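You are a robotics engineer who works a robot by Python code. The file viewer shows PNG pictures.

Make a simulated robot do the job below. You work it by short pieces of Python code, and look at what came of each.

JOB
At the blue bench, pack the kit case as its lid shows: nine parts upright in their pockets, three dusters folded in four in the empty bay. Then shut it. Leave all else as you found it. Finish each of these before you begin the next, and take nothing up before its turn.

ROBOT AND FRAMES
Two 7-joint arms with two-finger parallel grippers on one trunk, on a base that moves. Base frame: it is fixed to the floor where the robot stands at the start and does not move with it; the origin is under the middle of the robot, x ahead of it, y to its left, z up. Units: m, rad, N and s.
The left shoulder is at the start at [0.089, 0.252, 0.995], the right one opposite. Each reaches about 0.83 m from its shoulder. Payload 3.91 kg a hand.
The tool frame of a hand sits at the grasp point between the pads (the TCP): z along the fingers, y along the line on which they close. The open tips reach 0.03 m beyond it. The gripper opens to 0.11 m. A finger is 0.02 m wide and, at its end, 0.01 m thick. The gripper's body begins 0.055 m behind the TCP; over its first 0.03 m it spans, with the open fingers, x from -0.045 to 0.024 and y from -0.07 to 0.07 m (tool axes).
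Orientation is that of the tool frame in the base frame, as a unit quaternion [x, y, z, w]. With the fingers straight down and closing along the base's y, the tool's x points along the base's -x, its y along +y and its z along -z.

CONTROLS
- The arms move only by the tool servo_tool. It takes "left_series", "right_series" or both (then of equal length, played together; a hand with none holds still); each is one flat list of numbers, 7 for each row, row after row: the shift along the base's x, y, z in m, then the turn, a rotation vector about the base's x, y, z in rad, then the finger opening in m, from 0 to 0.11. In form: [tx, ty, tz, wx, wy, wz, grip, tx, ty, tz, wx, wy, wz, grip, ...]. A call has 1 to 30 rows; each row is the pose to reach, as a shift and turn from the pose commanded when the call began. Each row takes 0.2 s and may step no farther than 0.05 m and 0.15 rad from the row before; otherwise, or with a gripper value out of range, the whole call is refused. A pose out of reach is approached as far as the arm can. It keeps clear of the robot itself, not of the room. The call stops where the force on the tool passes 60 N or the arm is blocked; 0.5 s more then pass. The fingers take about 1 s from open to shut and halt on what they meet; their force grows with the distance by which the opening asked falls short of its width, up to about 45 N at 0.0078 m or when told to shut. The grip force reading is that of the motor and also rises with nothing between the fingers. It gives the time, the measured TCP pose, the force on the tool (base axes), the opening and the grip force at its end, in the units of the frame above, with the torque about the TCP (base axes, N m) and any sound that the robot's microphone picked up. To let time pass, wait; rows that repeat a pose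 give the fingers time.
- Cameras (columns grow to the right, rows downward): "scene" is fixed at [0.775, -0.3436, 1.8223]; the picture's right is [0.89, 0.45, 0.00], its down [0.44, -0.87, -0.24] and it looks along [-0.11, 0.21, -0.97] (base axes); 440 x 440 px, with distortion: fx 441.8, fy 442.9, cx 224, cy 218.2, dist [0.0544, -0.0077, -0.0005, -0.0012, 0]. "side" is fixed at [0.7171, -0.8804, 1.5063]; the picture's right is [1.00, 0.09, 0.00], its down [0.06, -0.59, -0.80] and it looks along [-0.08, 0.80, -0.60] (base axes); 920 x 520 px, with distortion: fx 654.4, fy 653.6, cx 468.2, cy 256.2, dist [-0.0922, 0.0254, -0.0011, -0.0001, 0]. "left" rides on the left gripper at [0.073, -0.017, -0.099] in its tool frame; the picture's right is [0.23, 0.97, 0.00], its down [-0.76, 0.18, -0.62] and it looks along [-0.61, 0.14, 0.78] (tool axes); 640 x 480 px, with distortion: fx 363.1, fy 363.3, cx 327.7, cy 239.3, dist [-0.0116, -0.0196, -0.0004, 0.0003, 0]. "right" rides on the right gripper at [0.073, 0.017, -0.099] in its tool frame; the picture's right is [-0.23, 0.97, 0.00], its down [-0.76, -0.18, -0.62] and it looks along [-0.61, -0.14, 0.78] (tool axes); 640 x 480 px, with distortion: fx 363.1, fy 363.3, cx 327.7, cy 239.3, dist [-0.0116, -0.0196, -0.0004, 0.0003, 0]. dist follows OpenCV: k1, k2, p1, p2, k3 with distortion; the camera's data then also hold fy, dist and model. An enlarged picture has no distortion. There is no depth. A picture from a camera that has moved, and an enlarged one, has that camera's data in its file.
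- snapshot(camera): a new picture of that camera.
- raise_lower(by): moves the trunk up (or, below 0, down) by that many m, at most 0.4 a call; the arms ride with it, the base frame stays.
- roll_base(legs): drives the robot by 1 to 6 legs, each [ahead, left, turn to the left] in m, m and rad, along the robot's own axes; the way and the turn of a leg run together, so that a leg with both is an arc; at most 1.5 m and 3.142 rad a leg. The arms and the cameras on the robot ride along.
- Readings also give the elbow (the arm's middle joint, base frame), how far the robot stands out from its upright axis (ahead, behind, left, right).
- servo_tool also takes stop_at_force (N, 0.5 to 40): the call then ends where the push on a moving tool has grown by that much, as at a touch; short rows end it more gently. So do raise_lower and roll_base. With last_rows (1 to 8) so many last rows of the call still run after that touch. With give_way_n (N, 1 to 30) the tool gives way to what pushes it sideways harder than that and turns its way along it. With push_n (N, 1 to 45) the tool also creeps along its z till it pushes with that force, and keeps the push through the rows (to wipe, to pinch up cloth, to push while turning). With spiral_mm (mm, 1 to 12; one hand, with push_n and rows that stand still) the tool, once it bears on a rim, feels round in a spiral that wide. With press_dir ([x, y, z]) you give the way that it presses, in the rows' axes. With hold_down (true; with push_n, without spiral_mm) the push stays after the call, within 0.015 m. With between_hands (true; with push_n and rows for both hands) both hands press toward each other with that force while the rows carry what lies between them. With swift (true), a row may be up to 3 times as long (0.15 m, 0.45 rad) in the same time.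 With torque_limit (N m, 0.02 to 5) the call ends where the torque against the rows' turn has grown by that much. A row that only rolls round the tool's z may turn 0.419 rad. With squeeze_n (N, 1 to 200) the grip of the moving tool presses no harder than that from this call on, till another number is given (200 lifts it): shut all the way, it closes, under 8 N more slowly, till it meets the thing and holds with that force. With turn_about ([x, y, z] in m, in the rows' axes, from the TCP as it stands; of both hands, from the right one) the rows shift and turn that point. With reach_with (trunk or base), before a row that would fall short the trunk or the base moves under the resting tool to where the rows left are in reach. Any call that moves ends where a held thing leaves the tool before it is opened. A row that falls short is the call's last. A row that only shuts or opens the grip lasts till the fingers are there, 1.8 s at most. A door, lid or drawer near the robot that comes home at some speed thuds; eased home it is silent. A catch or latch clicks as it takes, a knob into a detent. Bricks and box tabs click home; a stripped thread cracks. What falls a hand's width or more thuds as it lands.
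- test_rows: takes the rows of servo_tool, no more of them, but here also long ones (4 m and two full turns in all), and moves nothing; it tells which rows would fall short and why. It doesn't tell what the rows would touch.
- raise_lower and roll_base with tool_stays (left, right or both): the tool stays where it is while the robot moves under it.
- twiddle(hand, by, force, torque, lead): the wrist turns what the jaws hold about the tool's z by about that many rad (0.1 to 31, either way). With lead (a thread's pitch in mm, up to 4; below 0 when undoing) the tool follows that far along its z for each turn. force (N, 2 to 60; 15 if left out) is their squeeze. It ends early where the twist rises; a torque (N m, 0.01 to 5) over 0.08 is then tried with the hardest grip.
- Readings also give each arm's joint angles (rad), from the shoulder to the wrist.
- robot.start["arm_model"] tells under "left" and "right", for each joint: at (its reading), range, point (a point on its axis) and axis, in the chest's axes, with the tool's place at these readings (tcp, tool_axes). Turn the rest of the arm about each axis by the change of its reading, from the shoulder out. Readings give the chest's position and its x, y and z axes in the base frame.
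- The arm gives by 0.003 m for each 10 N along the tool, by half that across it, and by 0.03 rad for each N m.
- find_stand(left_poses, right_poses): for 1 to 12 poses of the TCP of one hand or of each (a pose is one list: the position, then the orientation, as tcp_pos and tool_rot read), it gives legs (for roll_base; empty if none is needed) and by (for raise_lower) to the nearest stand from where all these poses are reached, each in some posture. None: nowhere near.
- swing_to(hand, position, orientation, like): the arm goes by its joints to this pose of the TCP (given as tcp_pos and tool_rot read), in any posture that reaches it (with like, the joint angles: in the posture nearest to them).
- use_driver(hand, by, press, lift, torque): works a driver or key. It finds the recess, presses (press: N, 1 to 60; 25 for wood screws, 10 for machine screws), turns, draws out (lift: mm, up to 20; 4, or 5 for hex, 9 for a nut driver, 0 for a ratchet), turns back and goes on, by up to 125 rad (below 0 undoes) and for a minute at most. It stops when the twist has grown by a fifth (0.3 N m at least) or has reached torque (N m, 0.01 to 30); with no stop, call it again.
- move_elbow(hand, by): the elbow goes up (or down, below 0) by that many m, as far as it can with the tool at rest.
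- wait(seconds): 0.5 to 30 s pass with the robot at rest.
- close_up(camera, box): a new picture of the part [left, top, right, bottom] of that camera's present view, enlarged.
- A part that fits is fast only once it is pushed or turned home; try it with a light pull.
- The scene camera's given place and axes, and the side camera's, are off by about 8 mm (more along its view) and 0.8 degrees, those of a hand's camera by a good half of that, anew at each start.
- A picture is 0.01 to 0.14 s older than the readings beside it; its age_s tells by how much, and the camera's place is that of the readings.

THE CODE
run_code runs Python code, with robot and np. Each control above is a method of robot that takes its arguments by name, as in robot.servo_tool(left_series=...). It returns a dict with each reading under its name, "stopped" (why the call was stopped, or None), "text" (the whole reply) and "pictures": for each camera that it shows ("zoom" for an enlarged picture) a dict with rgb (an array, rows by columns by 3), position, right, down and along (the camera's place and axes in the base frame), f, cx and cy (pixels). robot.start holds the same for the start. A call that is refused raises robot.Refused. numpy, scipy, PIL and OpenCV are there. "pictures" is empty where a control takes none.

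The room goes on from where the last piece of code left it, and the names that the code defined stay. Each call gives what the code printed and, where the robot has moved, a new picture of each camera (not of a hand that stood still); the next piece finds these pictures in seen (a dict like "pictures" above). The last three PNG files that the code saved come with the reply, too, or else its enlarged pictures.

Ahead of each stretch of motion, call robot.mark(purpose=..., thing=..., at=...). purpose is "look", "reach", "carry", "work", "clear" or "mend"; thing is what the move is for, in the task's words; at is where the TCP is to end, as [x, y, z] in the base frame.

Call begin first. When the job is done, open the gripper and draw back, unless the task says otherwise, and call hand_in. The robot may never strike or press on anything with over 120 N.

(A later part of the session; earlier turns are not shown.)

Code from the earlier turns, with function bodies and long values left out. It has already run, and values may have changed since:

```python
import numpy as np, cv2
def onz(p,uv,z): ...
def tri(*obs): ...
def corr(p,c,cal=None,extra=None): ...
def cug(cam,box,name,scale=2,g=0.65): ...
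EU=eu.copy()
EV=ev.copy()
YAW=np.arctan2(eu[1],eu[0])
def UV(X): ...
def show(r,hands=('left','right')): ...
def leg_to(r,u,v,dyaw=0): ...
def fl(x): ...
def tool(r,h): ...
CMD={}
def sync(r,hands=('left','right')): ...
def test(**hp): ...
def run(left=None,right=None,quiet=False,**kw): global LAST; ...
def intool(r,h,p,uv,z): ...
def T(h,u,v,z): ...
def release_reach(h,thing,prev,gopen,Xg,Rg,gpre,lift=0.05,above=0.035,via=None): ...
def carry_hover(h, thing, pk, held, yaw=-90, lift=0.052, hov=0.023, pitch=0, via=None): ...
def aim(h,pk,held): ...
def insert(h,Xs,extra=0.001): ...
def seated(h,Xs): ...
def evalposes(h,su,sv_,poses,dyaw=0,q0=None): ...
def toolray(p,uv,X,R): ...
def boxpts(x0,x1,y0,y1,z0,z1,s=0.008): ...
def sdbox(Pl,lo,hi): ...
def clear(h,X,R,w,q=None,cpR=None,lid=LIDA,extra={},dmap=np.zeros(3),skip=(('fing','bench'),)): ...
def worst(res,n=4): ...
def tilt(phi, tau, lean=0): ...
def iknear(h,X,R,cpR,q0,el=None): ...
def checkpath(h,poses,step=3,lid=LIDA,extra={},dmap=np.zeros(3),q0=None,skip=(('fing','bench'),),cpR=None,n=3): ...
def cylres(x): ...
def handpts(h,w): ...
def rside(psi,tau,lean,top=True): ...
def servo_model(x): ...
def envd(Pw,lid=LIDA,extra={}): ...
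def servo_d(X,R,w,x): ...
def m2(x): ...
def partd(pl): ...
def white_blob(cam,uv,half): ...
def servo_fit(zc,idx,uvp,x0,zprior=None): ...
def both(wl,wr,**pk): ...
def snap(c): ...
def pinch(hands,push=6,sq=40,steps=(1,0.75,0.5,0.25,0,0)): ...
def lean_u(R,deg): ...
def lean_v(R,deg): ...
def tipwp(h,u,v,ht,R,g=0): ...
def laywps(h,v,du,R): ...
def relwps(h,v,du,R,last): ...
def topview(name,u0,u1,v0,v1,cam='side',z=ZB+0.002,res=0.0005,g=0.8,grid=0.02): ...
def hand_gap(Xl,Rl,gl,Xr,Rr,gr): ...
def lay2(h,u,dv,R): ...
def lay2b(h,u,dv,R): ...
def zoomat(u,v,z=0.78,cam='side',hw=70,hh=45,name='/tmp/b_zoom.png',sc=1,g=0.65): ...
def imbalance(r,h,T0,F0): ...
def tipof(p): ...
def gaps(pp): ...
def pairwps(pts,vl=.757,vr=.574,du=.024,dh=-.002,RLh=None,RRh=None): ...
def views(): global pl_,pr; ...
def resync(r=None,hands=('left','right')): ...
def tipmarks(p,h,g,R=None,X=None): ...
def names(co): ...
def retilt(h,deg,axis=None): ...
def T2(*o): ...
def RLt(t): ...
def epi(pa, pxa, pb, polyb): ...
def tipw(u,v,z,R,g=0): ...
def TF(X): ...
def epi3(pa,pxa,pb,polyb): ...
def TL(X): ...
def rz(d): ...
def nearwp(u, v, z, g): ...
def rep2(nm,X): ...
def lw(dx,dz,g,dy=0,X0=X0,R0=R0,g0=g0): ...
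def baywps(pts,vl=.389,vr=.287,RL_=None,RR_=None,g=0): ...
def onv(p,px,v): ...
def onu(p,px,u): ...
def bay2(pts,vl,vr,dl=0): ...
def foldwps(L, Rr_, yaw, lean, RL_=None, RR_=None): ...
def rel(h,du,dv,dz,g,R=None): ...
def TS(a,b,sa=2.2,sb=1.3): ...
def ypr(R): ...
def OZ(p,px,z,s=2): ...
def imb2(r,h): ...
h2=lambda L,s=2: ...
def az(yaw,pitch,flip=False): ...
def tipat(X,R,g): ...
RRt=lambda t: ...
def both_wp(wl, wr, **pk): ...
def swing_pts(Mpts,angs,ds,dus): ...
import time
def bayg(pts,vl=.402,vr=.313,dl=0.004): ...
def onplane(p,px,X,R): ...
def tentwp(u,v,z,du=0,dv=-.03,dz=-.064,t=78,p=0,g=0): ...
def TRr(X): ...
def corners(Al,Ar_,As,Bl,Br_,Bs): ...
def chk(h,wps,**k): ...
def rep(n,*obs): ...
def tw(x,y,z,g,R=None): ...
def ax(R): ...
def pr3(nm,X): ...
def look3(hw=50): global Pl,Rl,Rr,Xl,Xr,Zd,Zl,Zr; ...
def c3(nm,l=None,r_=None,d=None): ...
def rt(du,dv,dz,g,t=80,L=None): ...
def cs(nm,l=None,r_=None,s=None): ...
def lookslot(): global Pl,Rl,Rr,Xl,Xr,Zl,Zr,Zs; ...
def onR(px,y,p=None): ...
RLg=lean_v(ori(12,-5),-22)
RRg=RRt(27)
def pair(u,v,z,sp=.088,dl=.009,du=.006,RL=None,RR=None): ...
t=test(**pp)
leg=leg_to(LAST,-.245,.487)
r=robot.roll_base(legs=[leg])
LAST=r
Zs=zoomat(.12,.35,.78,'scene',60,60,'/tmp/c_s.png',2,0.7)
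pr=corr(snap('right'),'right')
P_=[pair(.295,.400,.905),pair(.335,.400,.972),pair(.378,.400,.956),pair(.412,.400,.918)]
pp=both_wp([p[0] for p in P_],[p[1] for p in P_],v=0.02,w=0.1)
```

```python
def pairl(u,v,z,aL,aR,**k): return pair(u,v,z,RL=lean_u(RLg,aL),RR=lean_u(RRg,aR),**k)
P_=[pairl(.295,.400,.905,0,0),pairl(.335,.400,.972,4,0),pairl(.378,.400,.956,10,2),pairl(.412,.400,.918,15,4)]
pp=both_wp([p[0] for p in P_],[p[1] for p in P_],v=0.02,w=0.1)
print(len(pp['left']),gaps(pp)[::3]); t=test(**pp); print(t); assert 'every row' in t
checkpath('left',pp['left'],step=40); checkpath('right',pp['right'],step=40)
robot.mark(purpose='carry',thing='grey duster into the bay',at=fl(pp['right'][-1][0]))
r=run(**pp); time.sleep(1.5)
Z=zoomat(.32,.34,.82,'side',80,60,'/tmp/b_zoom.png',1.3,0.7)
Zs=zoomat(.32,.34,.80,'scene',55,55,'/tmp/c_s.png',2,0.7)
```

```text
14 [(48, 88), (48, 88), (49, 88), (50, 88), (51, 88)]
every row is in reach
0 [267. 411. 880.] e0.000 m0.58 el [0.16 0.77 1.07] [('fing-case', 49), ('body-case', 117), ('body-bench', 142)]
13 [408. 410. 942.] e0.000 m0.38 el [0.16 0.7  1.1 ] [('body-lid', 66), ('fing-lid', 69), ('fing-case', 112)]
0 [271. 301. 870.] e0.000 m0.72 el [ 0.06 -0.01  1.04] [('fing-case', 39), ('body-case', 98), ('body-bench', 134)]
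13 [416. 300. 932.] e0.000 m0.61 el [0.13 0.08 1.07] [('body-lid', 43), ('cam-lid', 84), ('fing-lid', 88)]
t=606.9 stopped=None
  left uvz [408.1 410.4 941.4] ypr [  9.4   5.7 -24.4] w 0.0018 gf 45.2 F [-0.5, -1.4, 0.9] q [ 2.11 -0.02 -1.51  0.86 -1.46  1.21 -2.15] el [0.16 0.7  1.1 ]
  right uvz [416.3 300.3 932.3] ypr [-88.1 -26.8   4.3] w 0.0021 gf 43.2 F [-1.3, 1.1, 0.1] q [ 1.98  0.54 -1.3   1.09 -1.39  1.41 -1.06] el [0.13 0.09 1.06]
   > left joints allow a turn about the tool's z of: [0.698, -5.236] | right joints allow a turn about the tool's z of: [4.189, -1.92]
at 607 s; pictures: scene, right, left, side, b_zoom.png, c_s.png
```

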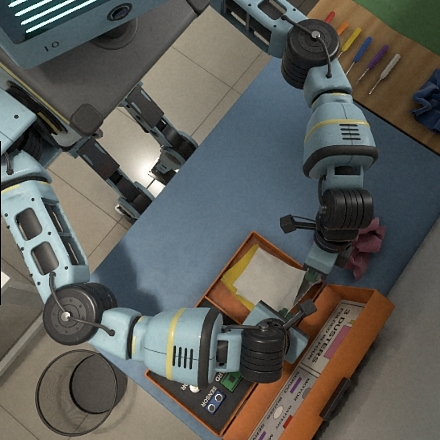

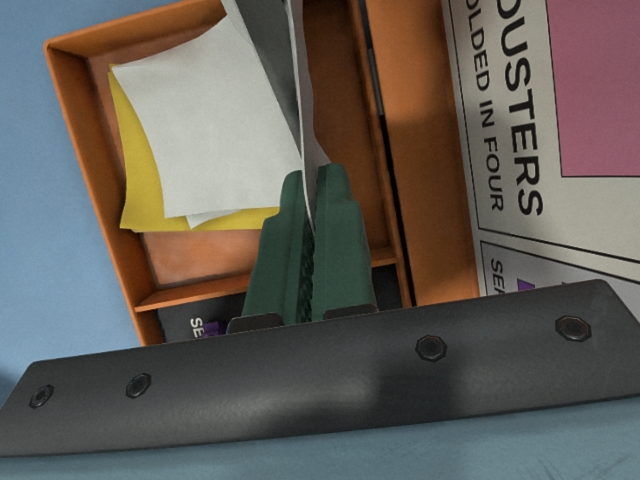

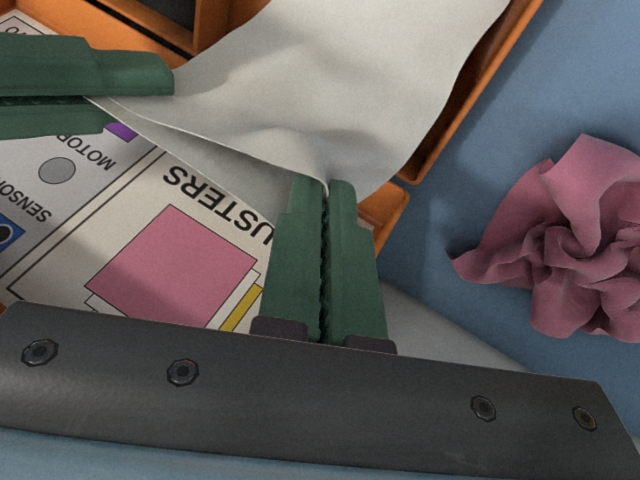

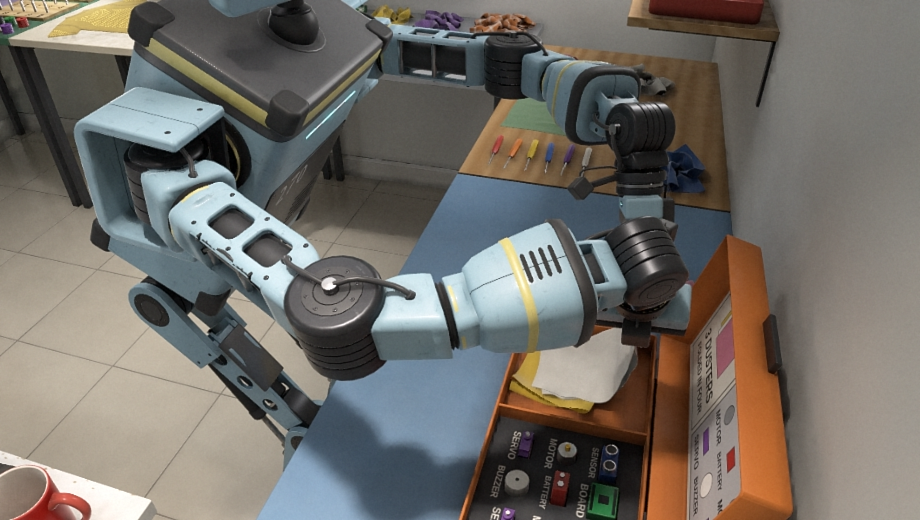

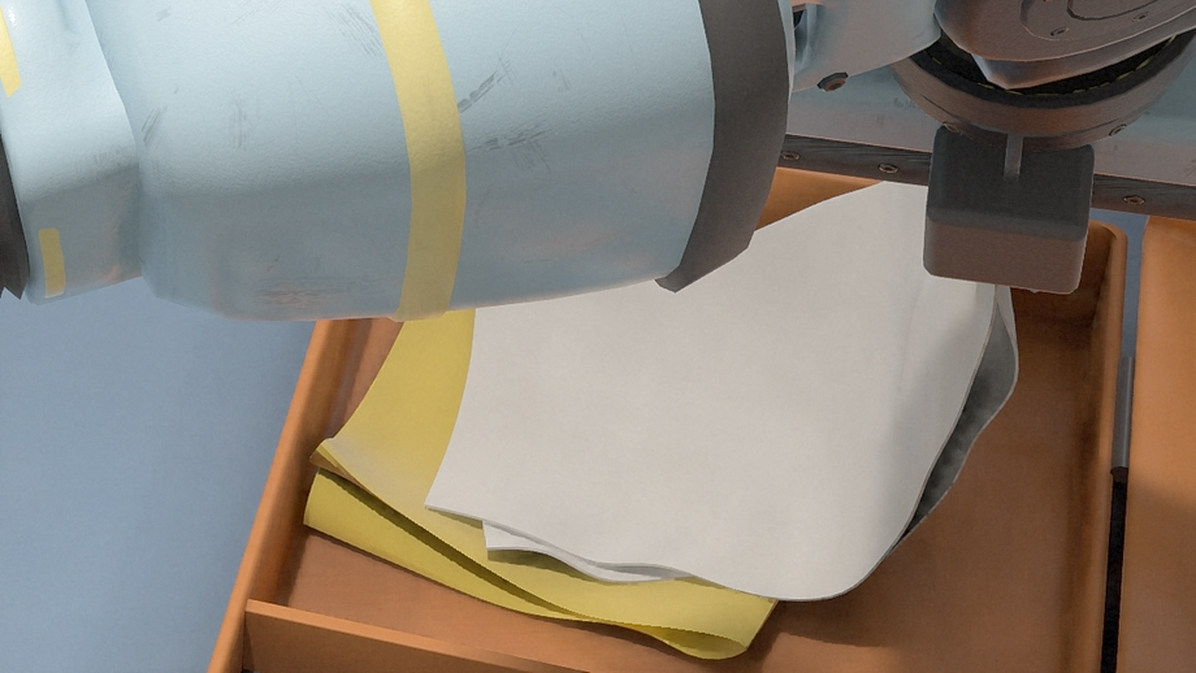

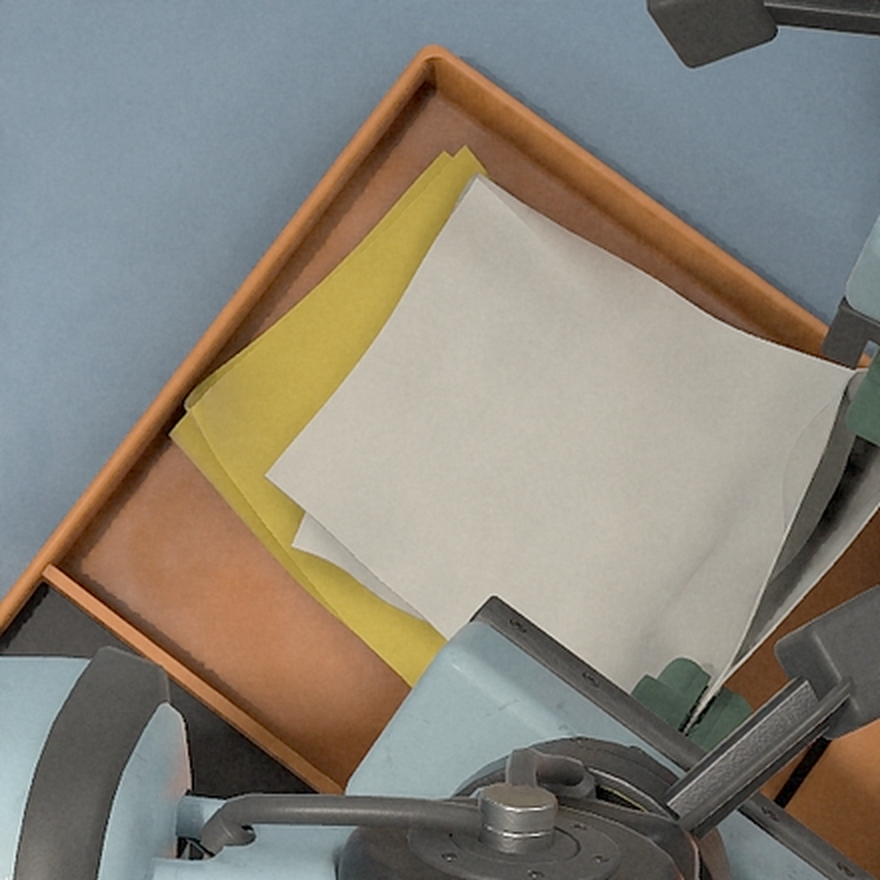

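```python
pr=corr(snap('right'),'right')
print('A',T2((Z,(425/1.3,505/1.3)),(Zs,(265/2,475/2))),T2((pr,(165,217)),(Zs,(265/2,475/2))))
print('B',T2((Z,(487/1.3,552/1.3)),(Zs,(292/2,546/2))),T2((pr,(191,228)),(Zs,(292/2,546/2))))
print('S',T2((pr,(112,67)),(Zs,(478/2,176/2))))
for nm,px in (('mid',(385,330)),('S',(478,176))): print(nm,np.round(UV(onz(Zs,(px[0]/2,px[1]/2),.785))*1000))
for px in ((620,572),(700,580),(770,598),(830,595),(880,560),(920,500),(960,420),(995,300)): print(px,onv(Z,(px[0]/1.3,px[1]/1.3),.292))
Xl,Rl=tool(LAST,'left'); Xr,Rr=tool(LAST,'right')
pl=corr(snap('left'),'left')
print('top edge near R',onplane(pl,(85,96),Xr,Rr),onplane(pl,(108,99),Xr,Rr))
```

```text
A (array([285., 303., 783.]), [0.0001, 0.0001]) (array([284., 304., 778.]), [0.0006, 0.0006])
B (array([303., 291., 784.]), [0.0, 0.0]) (array([303., 292., 779.]), [0.0003, 0.0003])
S (array([283., 414., 790.]), [0.0019, 0.0019])
mid [287. 359. 785.]
S [282. 413. 785.]
(620, 572) [337. 292. 786.]
(700, 580) [357. 292. 789.]
(770, 598) [375. 292. 788.]
(830, 595) [390. 292. 793.]
(880, 560) [400. 292. 810.]
(920, 500) [406. 292. 834.]
(960, 420) [412. 292. 863.]
(995, 300) [414. 292. 904.]
top edge near R [-6.9 -0.   1.1] [-4.5  0.   9.1]
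at 607 s; pictures: none, as the robot has not moved
```

```python
P_=[pairl(.411,.400,.880,17,8,dl=.006),pairl(.372,.400,.866,24,16,dl=.005,du=.008),pairl(.340,.400,.842,32,23,dl=.005,du=.010),pairl(.322,.400,.819,38,28,dl=.005,du=.011)]
pp=both_wp([p[0] for p in P_],[p[1] for p in P_],v=0.016,w=0.1,sm=0.7)
print(len(pp['left']),gaps(pp)[::3]); t=test(**pp); print(t); assert 'every row' in t
checkpath('left',pp['left'],step=3); checkpath('right',pp['right'],step=3)
```

```text
11 [(51, 88), (51, 88), (51, 88), (51, 88)]
every row is in reach
0 [407. 410. 931.] e0.000 m0.39 el [0.16 0.7  1.09] [('body-lid', 64), ('fing-lid', 67), ('fing-case', 101)]
3 [387. 410. 897.] e0.000 m0.48 el [0.16 0.73 1.08] [('fing-case', 68), ('fing-lid', 75), ('body-lid', 80)]
6 [345. 410. 875.] e0.000 m0.58 el [0.16 0.77 1.08] [('fing-case', 48), ('body-case', 99), ('fing-lid', 104)]
9 [313. 410. 844.] e0.000 m0.61 el [0.16 0.78 1.07] [('fing-case', 26), ('body-case', 65), ('cam-case', 88)]
10 [309. 410. 839.] e0.000 m0.58 el [0.16 0.78 1.06] [('fing-case', 24), ('body-case', 60), ('body-bench', 83)]
0 [416. 300. 923.] e0.000 m0.63 el [0.12 0.08 1.06] [('body-lid', 45), ('cam-lid', 82), ('fing-lid', 91)]
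3 [395. 300. 891.] e0.000 m0.80 el [0.1  0.05 1.04] [('fing-case', 74), ('fing-lid', 75), ('body-lid', 79)]
6 [356. 300. 870.] e0.000 m0.85 el [0.07 0.01 1.03] [('fing-case', 70), ('body-case', 88), ('fing-lid', 93)]
9 [326. 300. 840.] e0.000 m0.67 el [ 0.04 -0.01  1.01] [('body-case', 47), ('fing-case', 54), ('body-bench', 83)]
10 [322. 300. 835.] e0.000 m0.65 el [ 0.04 -0.01  1.01] [('body-case', 41), ('fing-case', 51), ('body-bench', 77)]
at 607 s; pictures: scene, side
```

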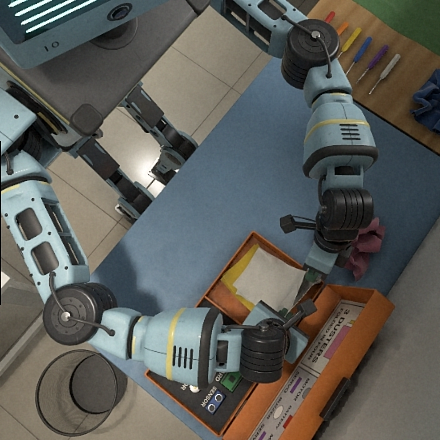

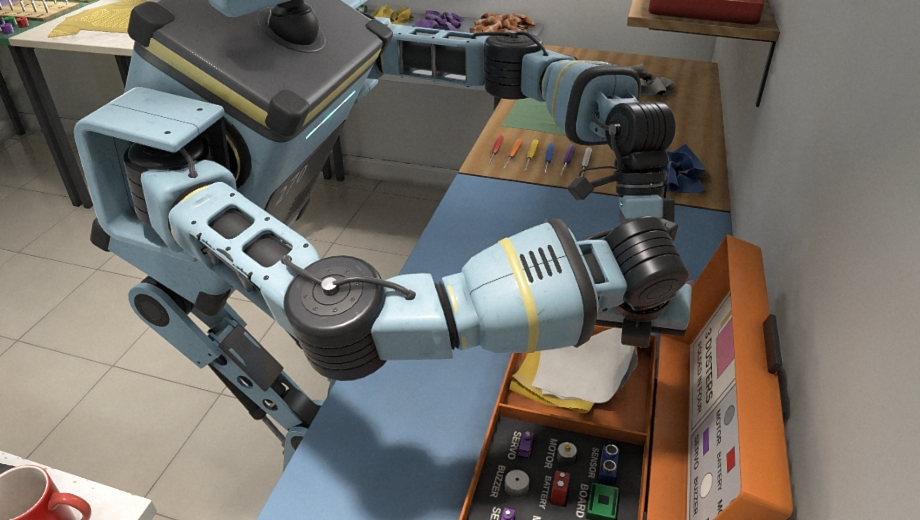

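```python
robot.mark(purpose='work',thing='fold the grey duster in four',at=fl(pp['right'][-1][0]))
r=run(**pp); time.sleep(1)
Z=zoomat(.36,.34,.80,'side',62,48,'/tmp/b_zoom.png',1.3,0.7)
Zs=zoomat(.35,.35,.80,'scene',48,48,'/tmp/c_s.png',2,0.7)
```

```text
t=609.7 stopped=None
  left uvz [308.4 409.6 839.1] ypr [ 10.6  28.2 -28.1] w 0.0018 gf 45.4 F [-0.1, -1.0, 0.7] q [ 2.03  0.21 -1.81  1.67 -2.28  0.92 -1.33] el [0.16 0.78 1.06]
  right uvz [321.4 300.2 835. ] ypr [-76.9 -23.5  30.7] w 0.0021 gf 43.1 F [-1.0, -0.1, 0.2] q [ 1.72  0.92 -1.41  1.87 -1.93  0.84 -0.71] el [ 0.04 -0.01  1.01]
   > left joints allow a turn about the tool's z of: [2.443, -5.236] | right joints allow a turn about the tool's z of: [3.84, -2.443]
at 610 s; pictures: scene, right, left, side, b_zoom.png, c_s.png
```

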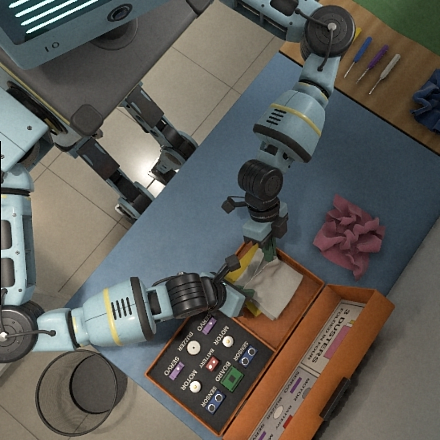

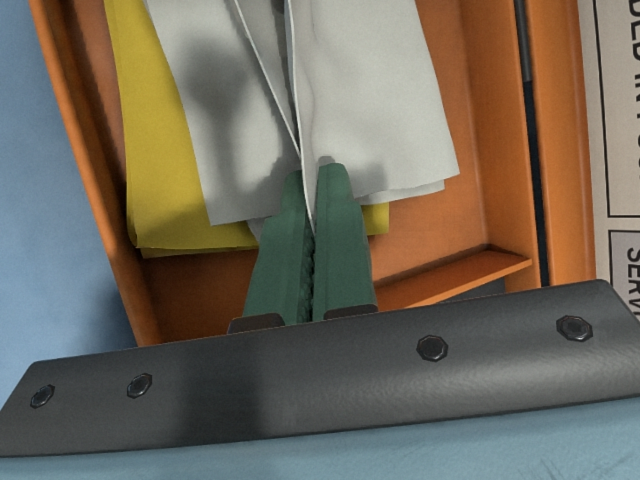

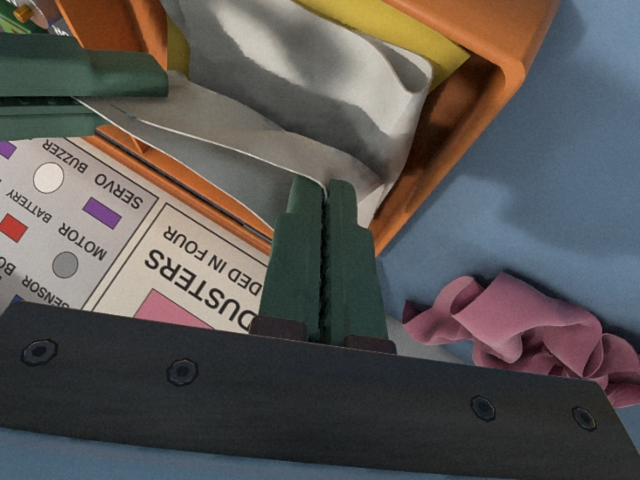

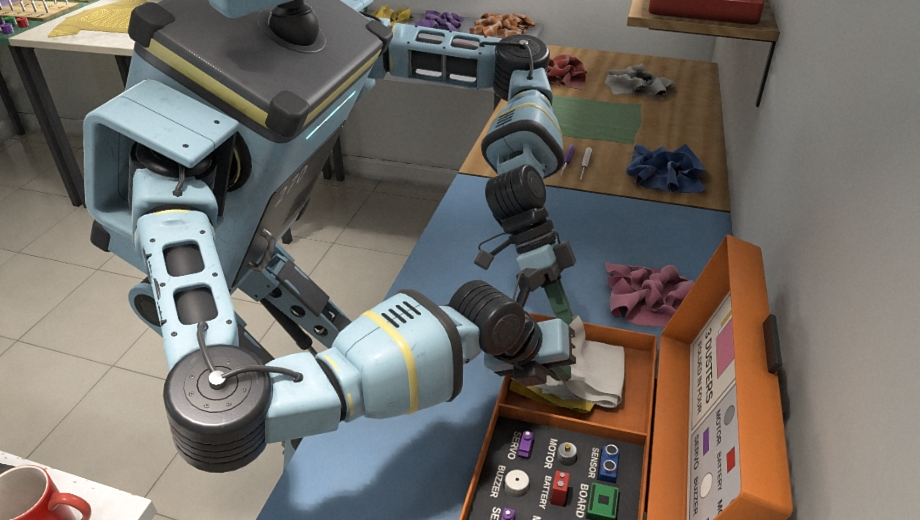

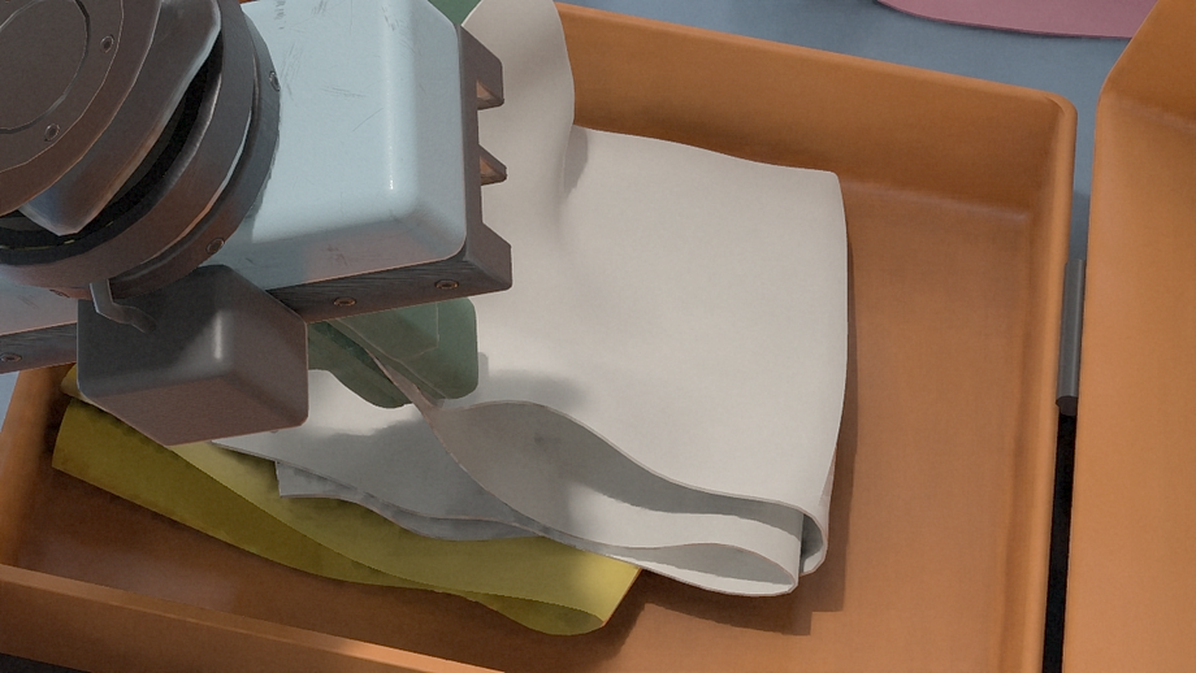

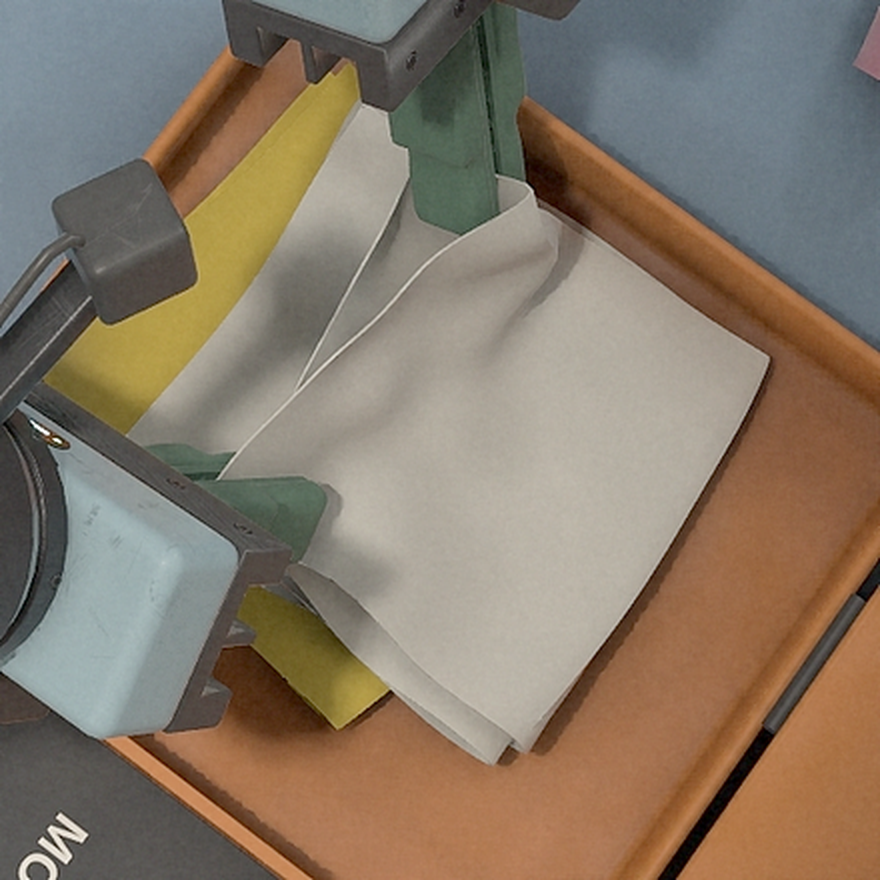

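```python
print('fold spine',T2((Z,(838/1.3,175/1.3)),(Zs,(770/2,358/2))))
print('fold B',T2((Z,(826/1.3,540/1.3)),(Zs,(525/2,753/2))))
print('fold A',T2((Z,(797/1.3,580/1.3)),(Zs,(495/2,765/2))))
for px in ((700,470),(620,610)): print(np.round(UV(onz(Zs,(px[0]/2,px[1]/2),.782))*1000))
A_=[(215,442),(400,490),(545,533),(640,570),(750,595),(797,580),(770,553),(700,544),(620,547),(545,525),(480,485),(435,430),(380,360)]
B_=[(280,495),(420,530),(545,540),(700,575),(800,577),(826,545),(800,508),(700,492),(620,455),(540,405),(480,403),(440,405),(380,360)]
for nm,L_,v_ in (('A',A_,.294),('B',B_,.297)):
    P=np.array([onv(Z,(p[0]/1.3,p[1]/1.3),v_) for p in L_]); d=np.concatenate([[0],np.cumsum(np.linalg.norm(np.diff(P,axis=0),axis=1))]); print(nm,[(int(p[0]),int(p[2]),int(x)) for p,x in zip(P,d)])
```

```text
fold spine (array([406., 422., 780.]), [0.0002, 0.0002])
fold B (array([412., 301., 795.]), [0.0, 0.0])
fold A (array([408., 294., 789.]), [0.0003, 0.0003])
[408. 387. 782.]
[412. 346. 782.]
A [(288, 794, 0), (327, 792, 39), (357, 788, 69), (377, 783, 89), (399, 782, 111), (408, 789, 123), (402, 796, 132), (388, 794, 146), (372, 788, 163), (357, 790, 178), (343, 798, 195), (333, 811, 211), (320, 828, 232)]
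B [(302, 779, 0), (332, 777, 30), (357, 782, 55), (389, 782, 87), (408, 787, 107), (412, 798, 118), (406, 807, 129), (386, 806, 149), (369, 812, 167), (352, 822, 187), (341, 819, 198), (333, 816, 207), (320, 825, 223)]
at 610 s; pictures: none, as the robot has not moved
```

```python
def back(h,d,g,du=0,dv=0,dz=0,R=None):
    z=CMD[h][1].apply([0,0,1]); return list(rel(h,-d*(z@EU)+du,-d*(z@EV)+dv,-d*z[2]+dz,g,R))
rl=[back('left',0,.012),back('left',0,.013),back('left',.008,.013,-.003),back('left',.02,.013,-.008),back('left',.04,.013,-.012),back('left',.06,.015,-.012,0,.015),back('left',.07,.02,-.012,0,.045)]
rr=[back('right',0,.012),back('right',0,.014),back('right',.008,.014,-.003),back('right',.02,.014,-.008),back('right',.04,.014,-.012),back('right',.06,.016,-.012,0,.015),back('right',.07,.02,-.012,0,.045)]
t=test(left=rl,right=rr); print(t); assert 'every row' in t
checkpath('left',rl,step=2); checkpath('right',rr,step=2)
robot.mark(purpose='clear',thing='grey duster',at=fl(rr[-1][0]))
r=run(left=rl,right=rr); time.sleep(1.5)
Z=zoomat(.35,.34,.79,'side',62,48,'/tmp/b_zoom.png',1.3,0.7)
Zs=zoomat(.35,.35,.79,'scene',48,48,'/tmp/c_s.png',2,0.7)
```

```text
every row is in reach
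0 [309. 410. 839.] e0.000 m0.58 el [0.16 0.78 1.06] [('fing-case', 18), ('body-case', 60), ('body-bench', 83)]
2 [302. 413. 846.] e0.000 m0.58 el [0.16 0.78 1.07] [('fing-case', 18), ('body-case', 67), ('body-bench', 89)]
4 [277. 426. 870.] e0.000 m0.59 el [0.15 0.8  1.08] [('fing-case', 35), ('body-case', 96), ('body-bench', 114)]
6 [262. 438. 939.] e0.000 m0.56 el [0.15 0.82 1.13] [('fing-case', 102), ('elbow-shelf', 127), ('upper-shelf', 132)]
0 [322. 300. 835.] e0.000 m0.65 el [ 0.04 -0.02  1.01] [('body-case', 41), ('fing-case', 50), ('body-bench', 77)]
2 [316. 296. 841.] e0.000 m0.61 el [ 0.03 -0.02  1.02] [('body-case', 47), ('fing-case', 49), ('body-bench', 84)]
4 [293. 282. 866.] e0.000 m0.51 el [ 0.01 -0.04  1.03] [('fing-case', 50), ('body-case', 75), ('body-bench', 109)]
6 [281. 268. 935.] e0.000 m0.44 el [ 0.   -0.05  1.06] [('fing-case', 100), ('body-case', 145), ('body-bench', 177)]
t=611.8 stopped=None
  left uvz [261.2 437.4 938.7] ypr [ 10.7  28.4 -28.2] w 0.0196 gf 0.1 F [0.1, -0.8, 1.4] q [ 2.21  0.33 -1.72  1.95 -2.13  1.08 -1.27] el [0.15 0.82 1.13]
  right uvz [280.4 268.6 935.8] ypr [-76.8 -23.4  30.9] w 0.0199 gf 0.1 F [-1.1, -0.6, 0.4] q [ 1.86  1.1  -1.32  2.08 -1.75  1.   -0.7 ] el [ 0.   -0.05  1.06]
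   > left joints allow a turn about the tool's z of: [2.618, -5.236] | right joints allow a turn about the tool's z of: [3.665, -2.269]
at 612 s; pictures: scene, right, left, side, b_zoom.png, c_s.png
```

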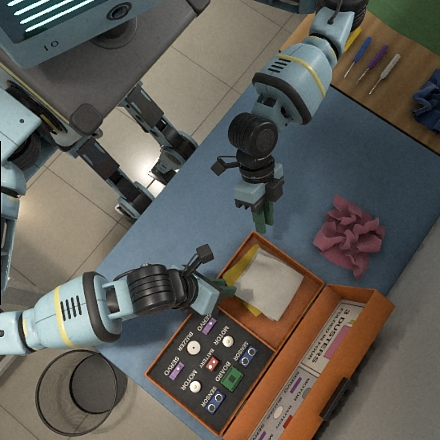

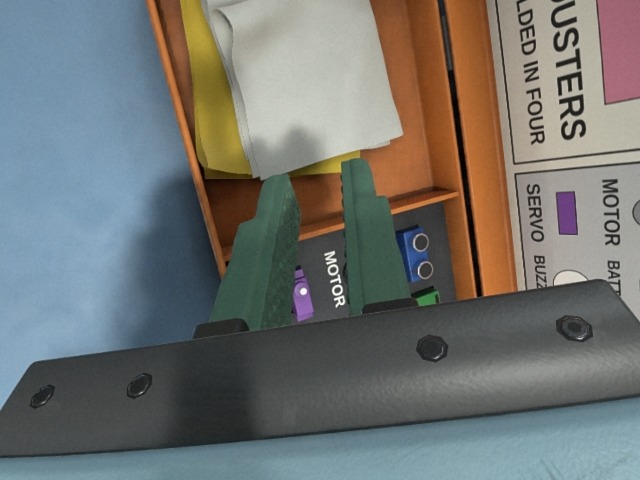

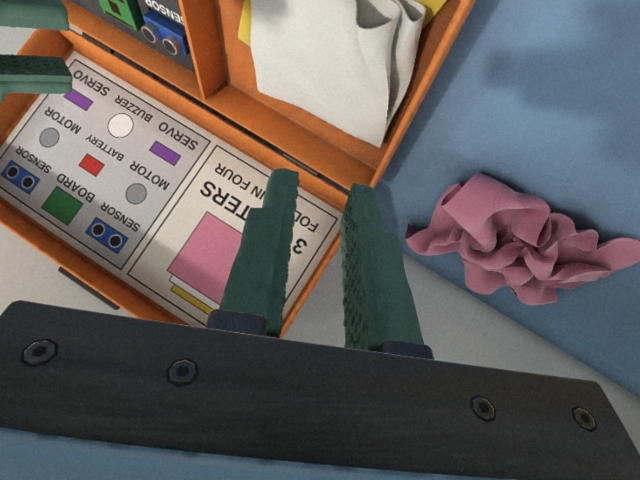

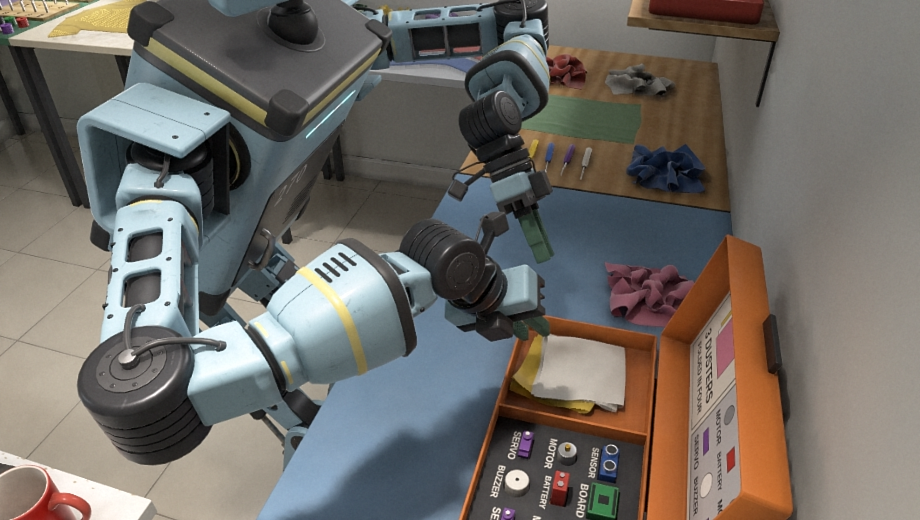

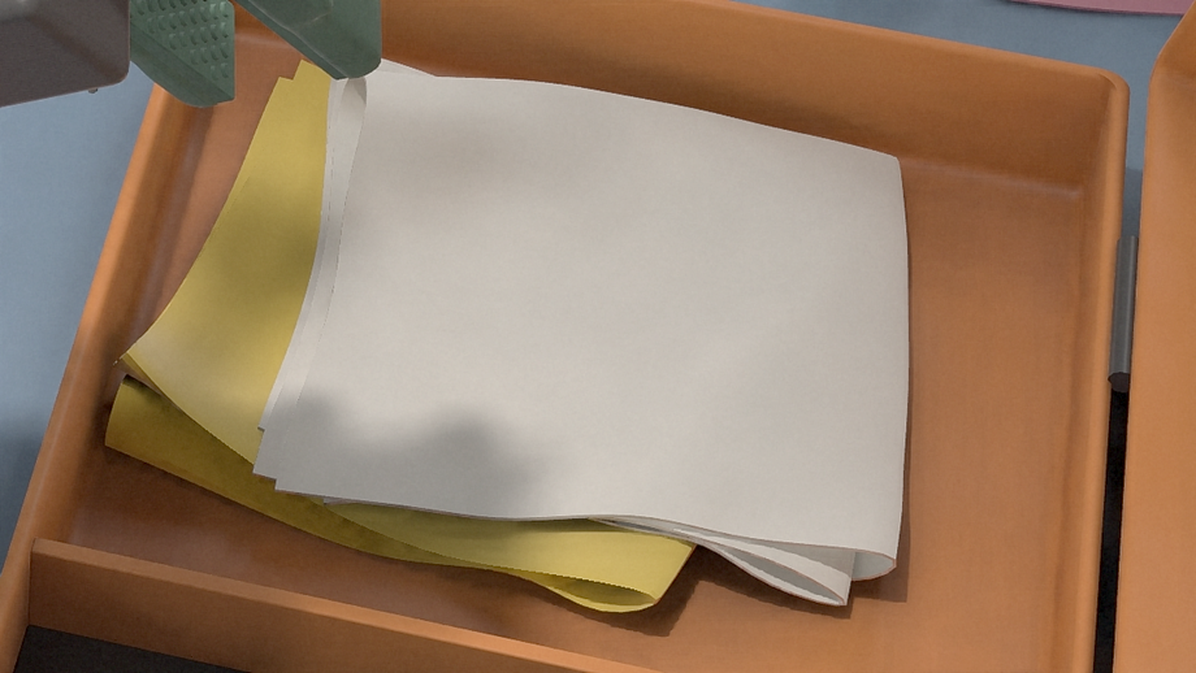

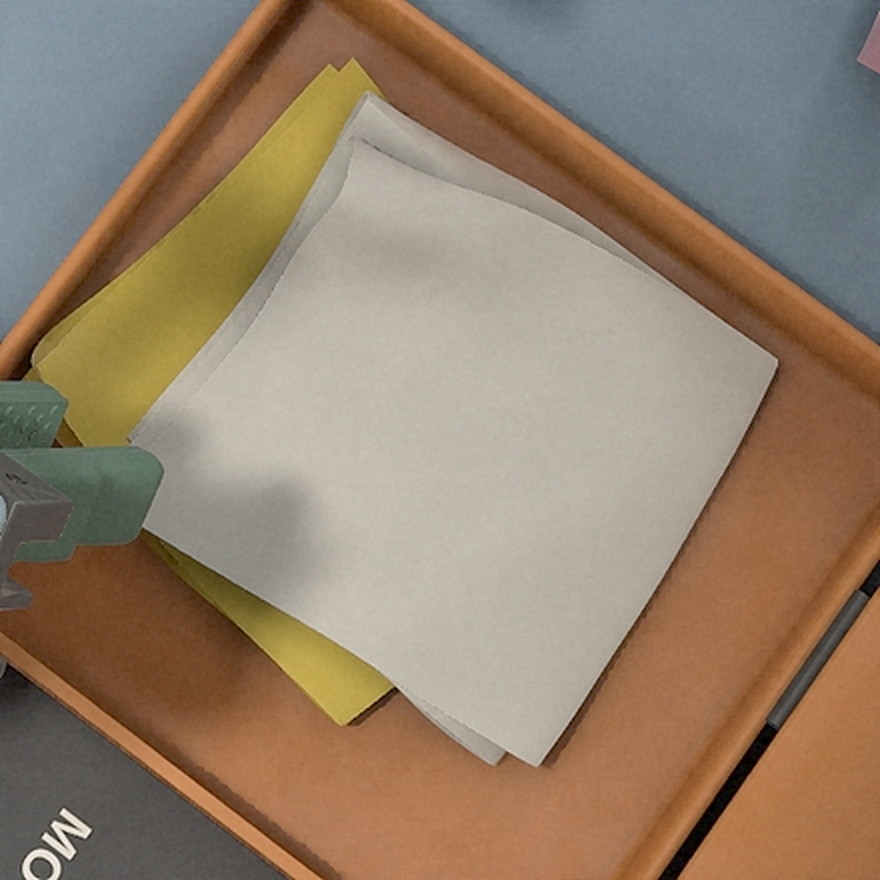

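```python
Zp=zoomat(.44,.565,.78,'side',56,36,'/tmp/a_side.png',1.5,0.7)
Zs=zoomat(.44,.565,.78,'scene',48,48,'/tmp/c_s.png',2.5,0.7)
Zl=corr(cug('left',[395,150,640,330],'/tmp/b_l.png',2,0.7),'left')
```

```text
at 612 s; pictures: a_side.png, c_s.png, b_l.png
```

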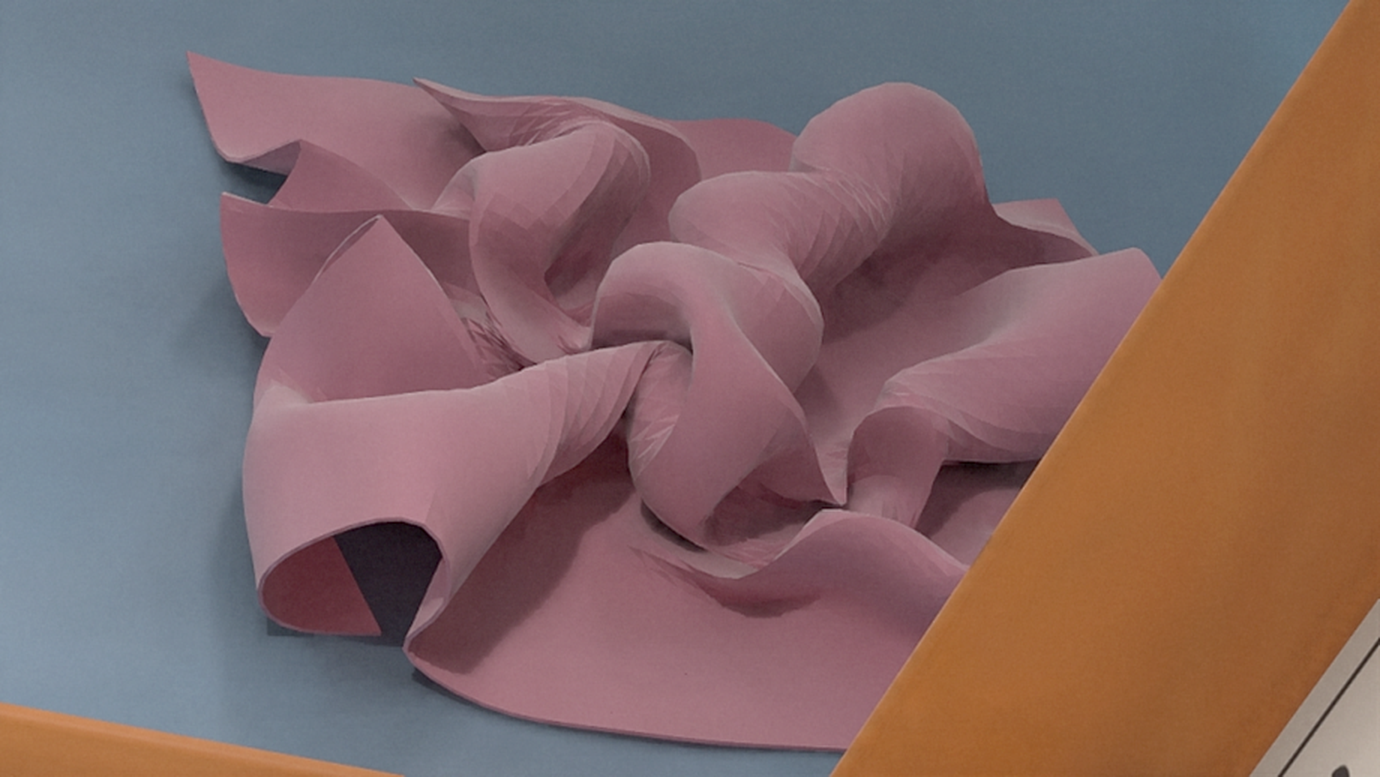

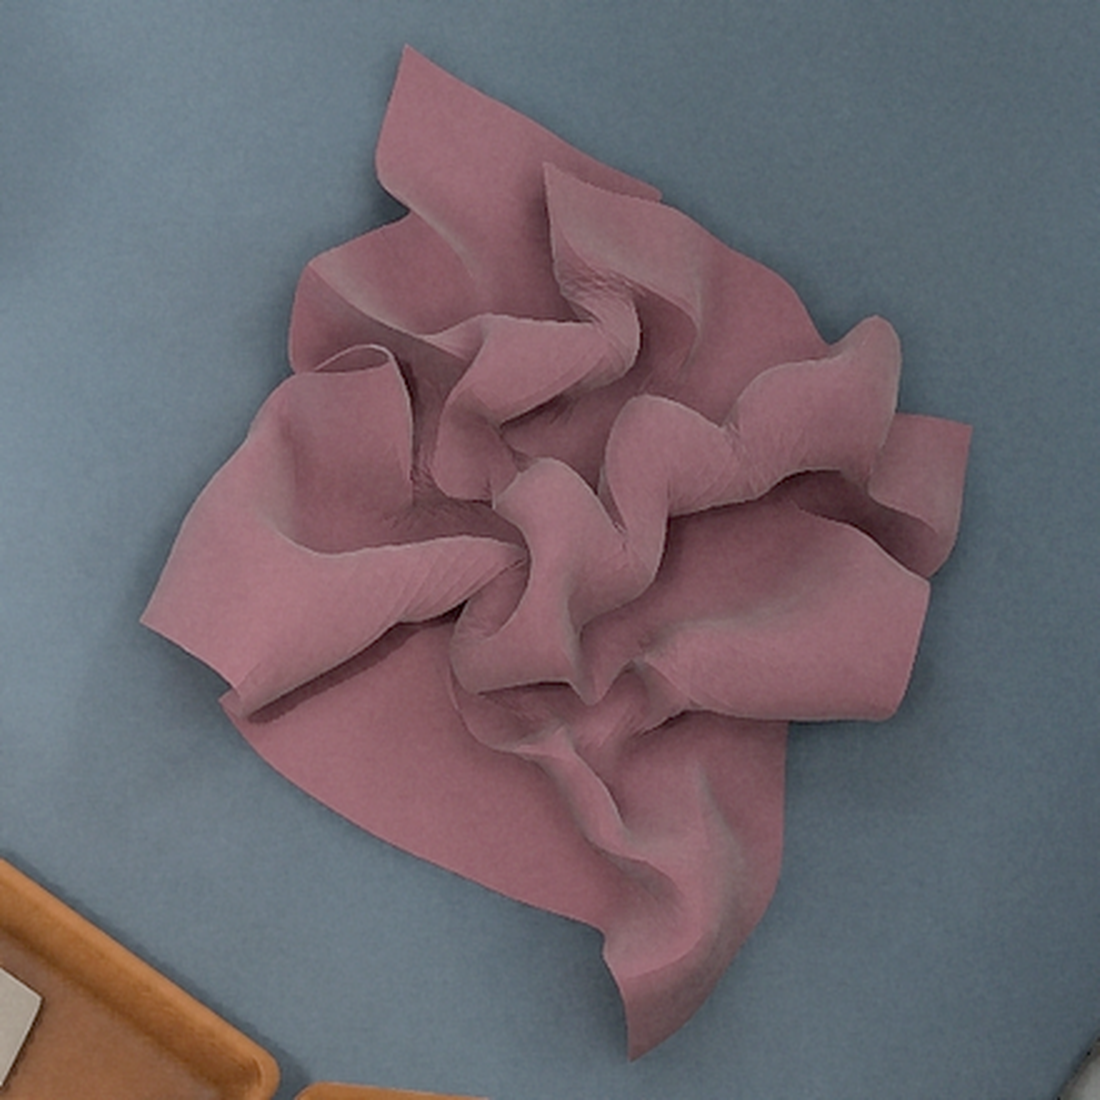

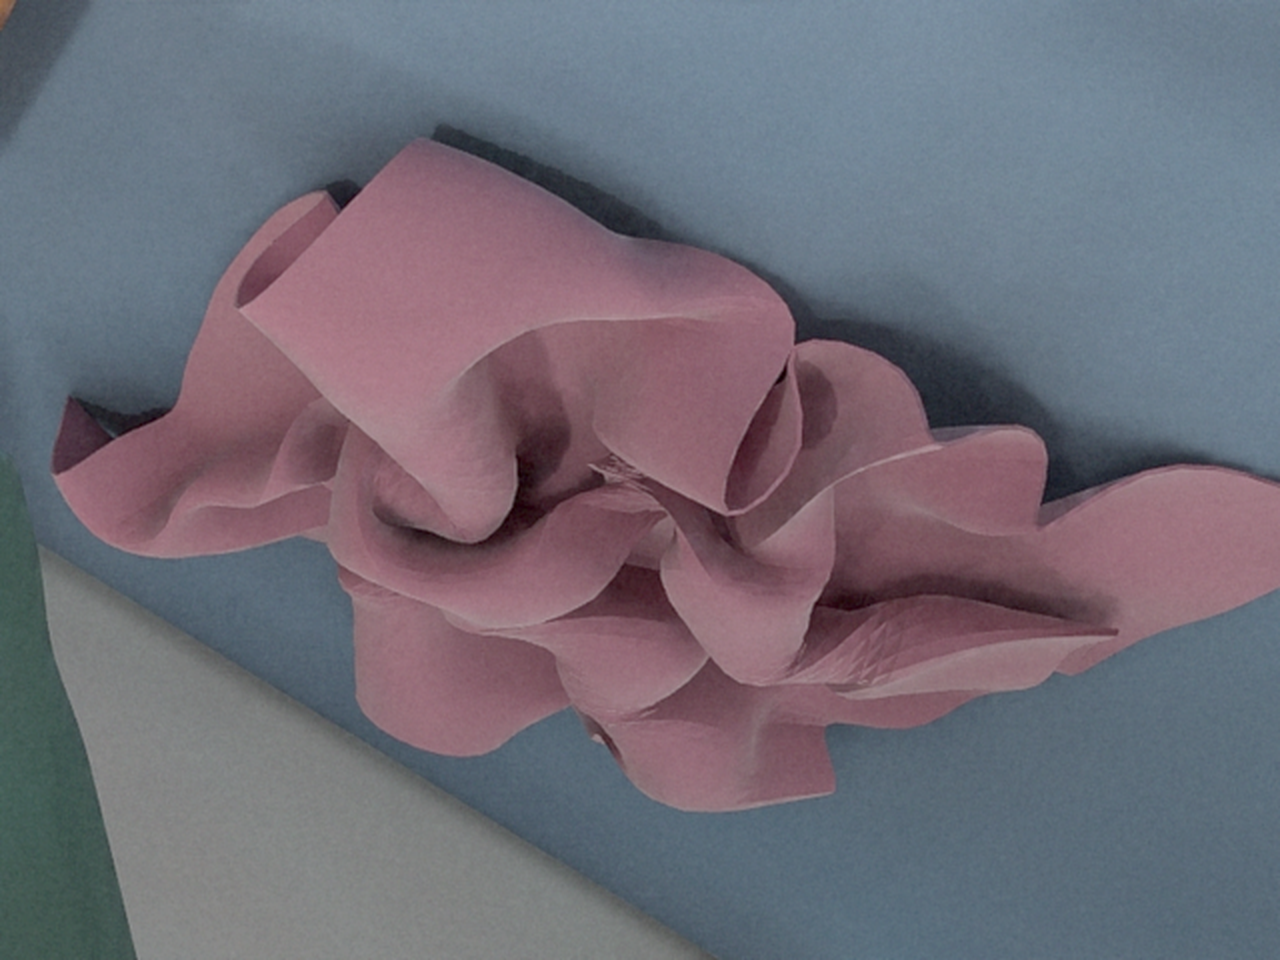

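```python
def t3(nm,d=None,s=None,l=None):
    obs=[(p,(q[0]/k,q[1]/k)) for p,q,k in ((Zp,d,1.5),(Zs,s,2.5),(Zl,l,2)) if q is not None]
    X,e=tri(*obs); print(nm,np.round(UV(X)*1000),e); return X
t3('corner NL',(187,52),(406,44)); t3('P1',(225,160),(378,175)); t3('P2',(300,141),(410,212)); t3('P3',(222,193),(305,268)); t3('P5',(378,218),(385,347),(730,512))
t3('cusp L',(415,80),(545,163),(1118,632)); t3('cusp L ds',(415,80),(545,163))
t3('fold L',None,(660,190),(1070,675))
t3('FL corner',(1057,200),(972,427)); t3('FR corner',None,(632,1060),(70,397))
eD=h2([(415,80),(470,93),(540,96),(600,102),(650,118),(700,120),(760,120),(795,137)],1.5)
for p in h2([(600,187),(665,205),(720,240),(780,280),(820,340)],2.5): print('L edge',np.round(UV(epi3(Zs,p,Zp,eD))*1000))
eD=h2([(187,52),(260,68),(330,78),(415,84),(470,95)],1.5)
for p in h2([(460,82),(520,115),(580,153)],2.5): print('L edge0',np.round(UV(epi3(Zs,p,Zp,eD))*1000))
Za=zoomat(.385,.625,.78,'scene',22,22,'/tmp/c_s.png',2.5,0.7)
Zb=zoomat(.385,.625,.78,'side',26,18,'/tmp/a_side.png',1.5,0.7)
```

```text
corner NL [353. 644. 771.] [0.0001, 0.0001]
P1 [364. 615. 772.] [0.001, 0.001]
P2 [375. 607. 784.] [0.0, 0.0]
P3 [364. 581. 791.] [0.0001, 0.0001]
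P5 [388. 572. 797.] [0.001, 0.0021, 0.002]
cusp L [392. 637. 776.] [0.0013, 0.0005, 0.0017]
cusp L ds [392. 636. 778.] [0.0001, 0.0001]
fold L [416. 650. 768.] [0.0011, 0.0011]
FL corner [499. 647. 767.] [0.0002, 0.0002]
FR corner [515. 488. 765.] [0.0006, 0.0006]
L edge [405. 640. 775.]
L edge [418. 647. 772.]
L edge [432. 648. 769.]
L edge [447. 647. 773.]
L edge [458. 639. 778.]
L edge0 [368. 644. 770.]
L edge0 [382. 646. 769.]
L edge0 [397. 646. 770.]
at 612 s; pictures: c_s.png, a_side.png
```

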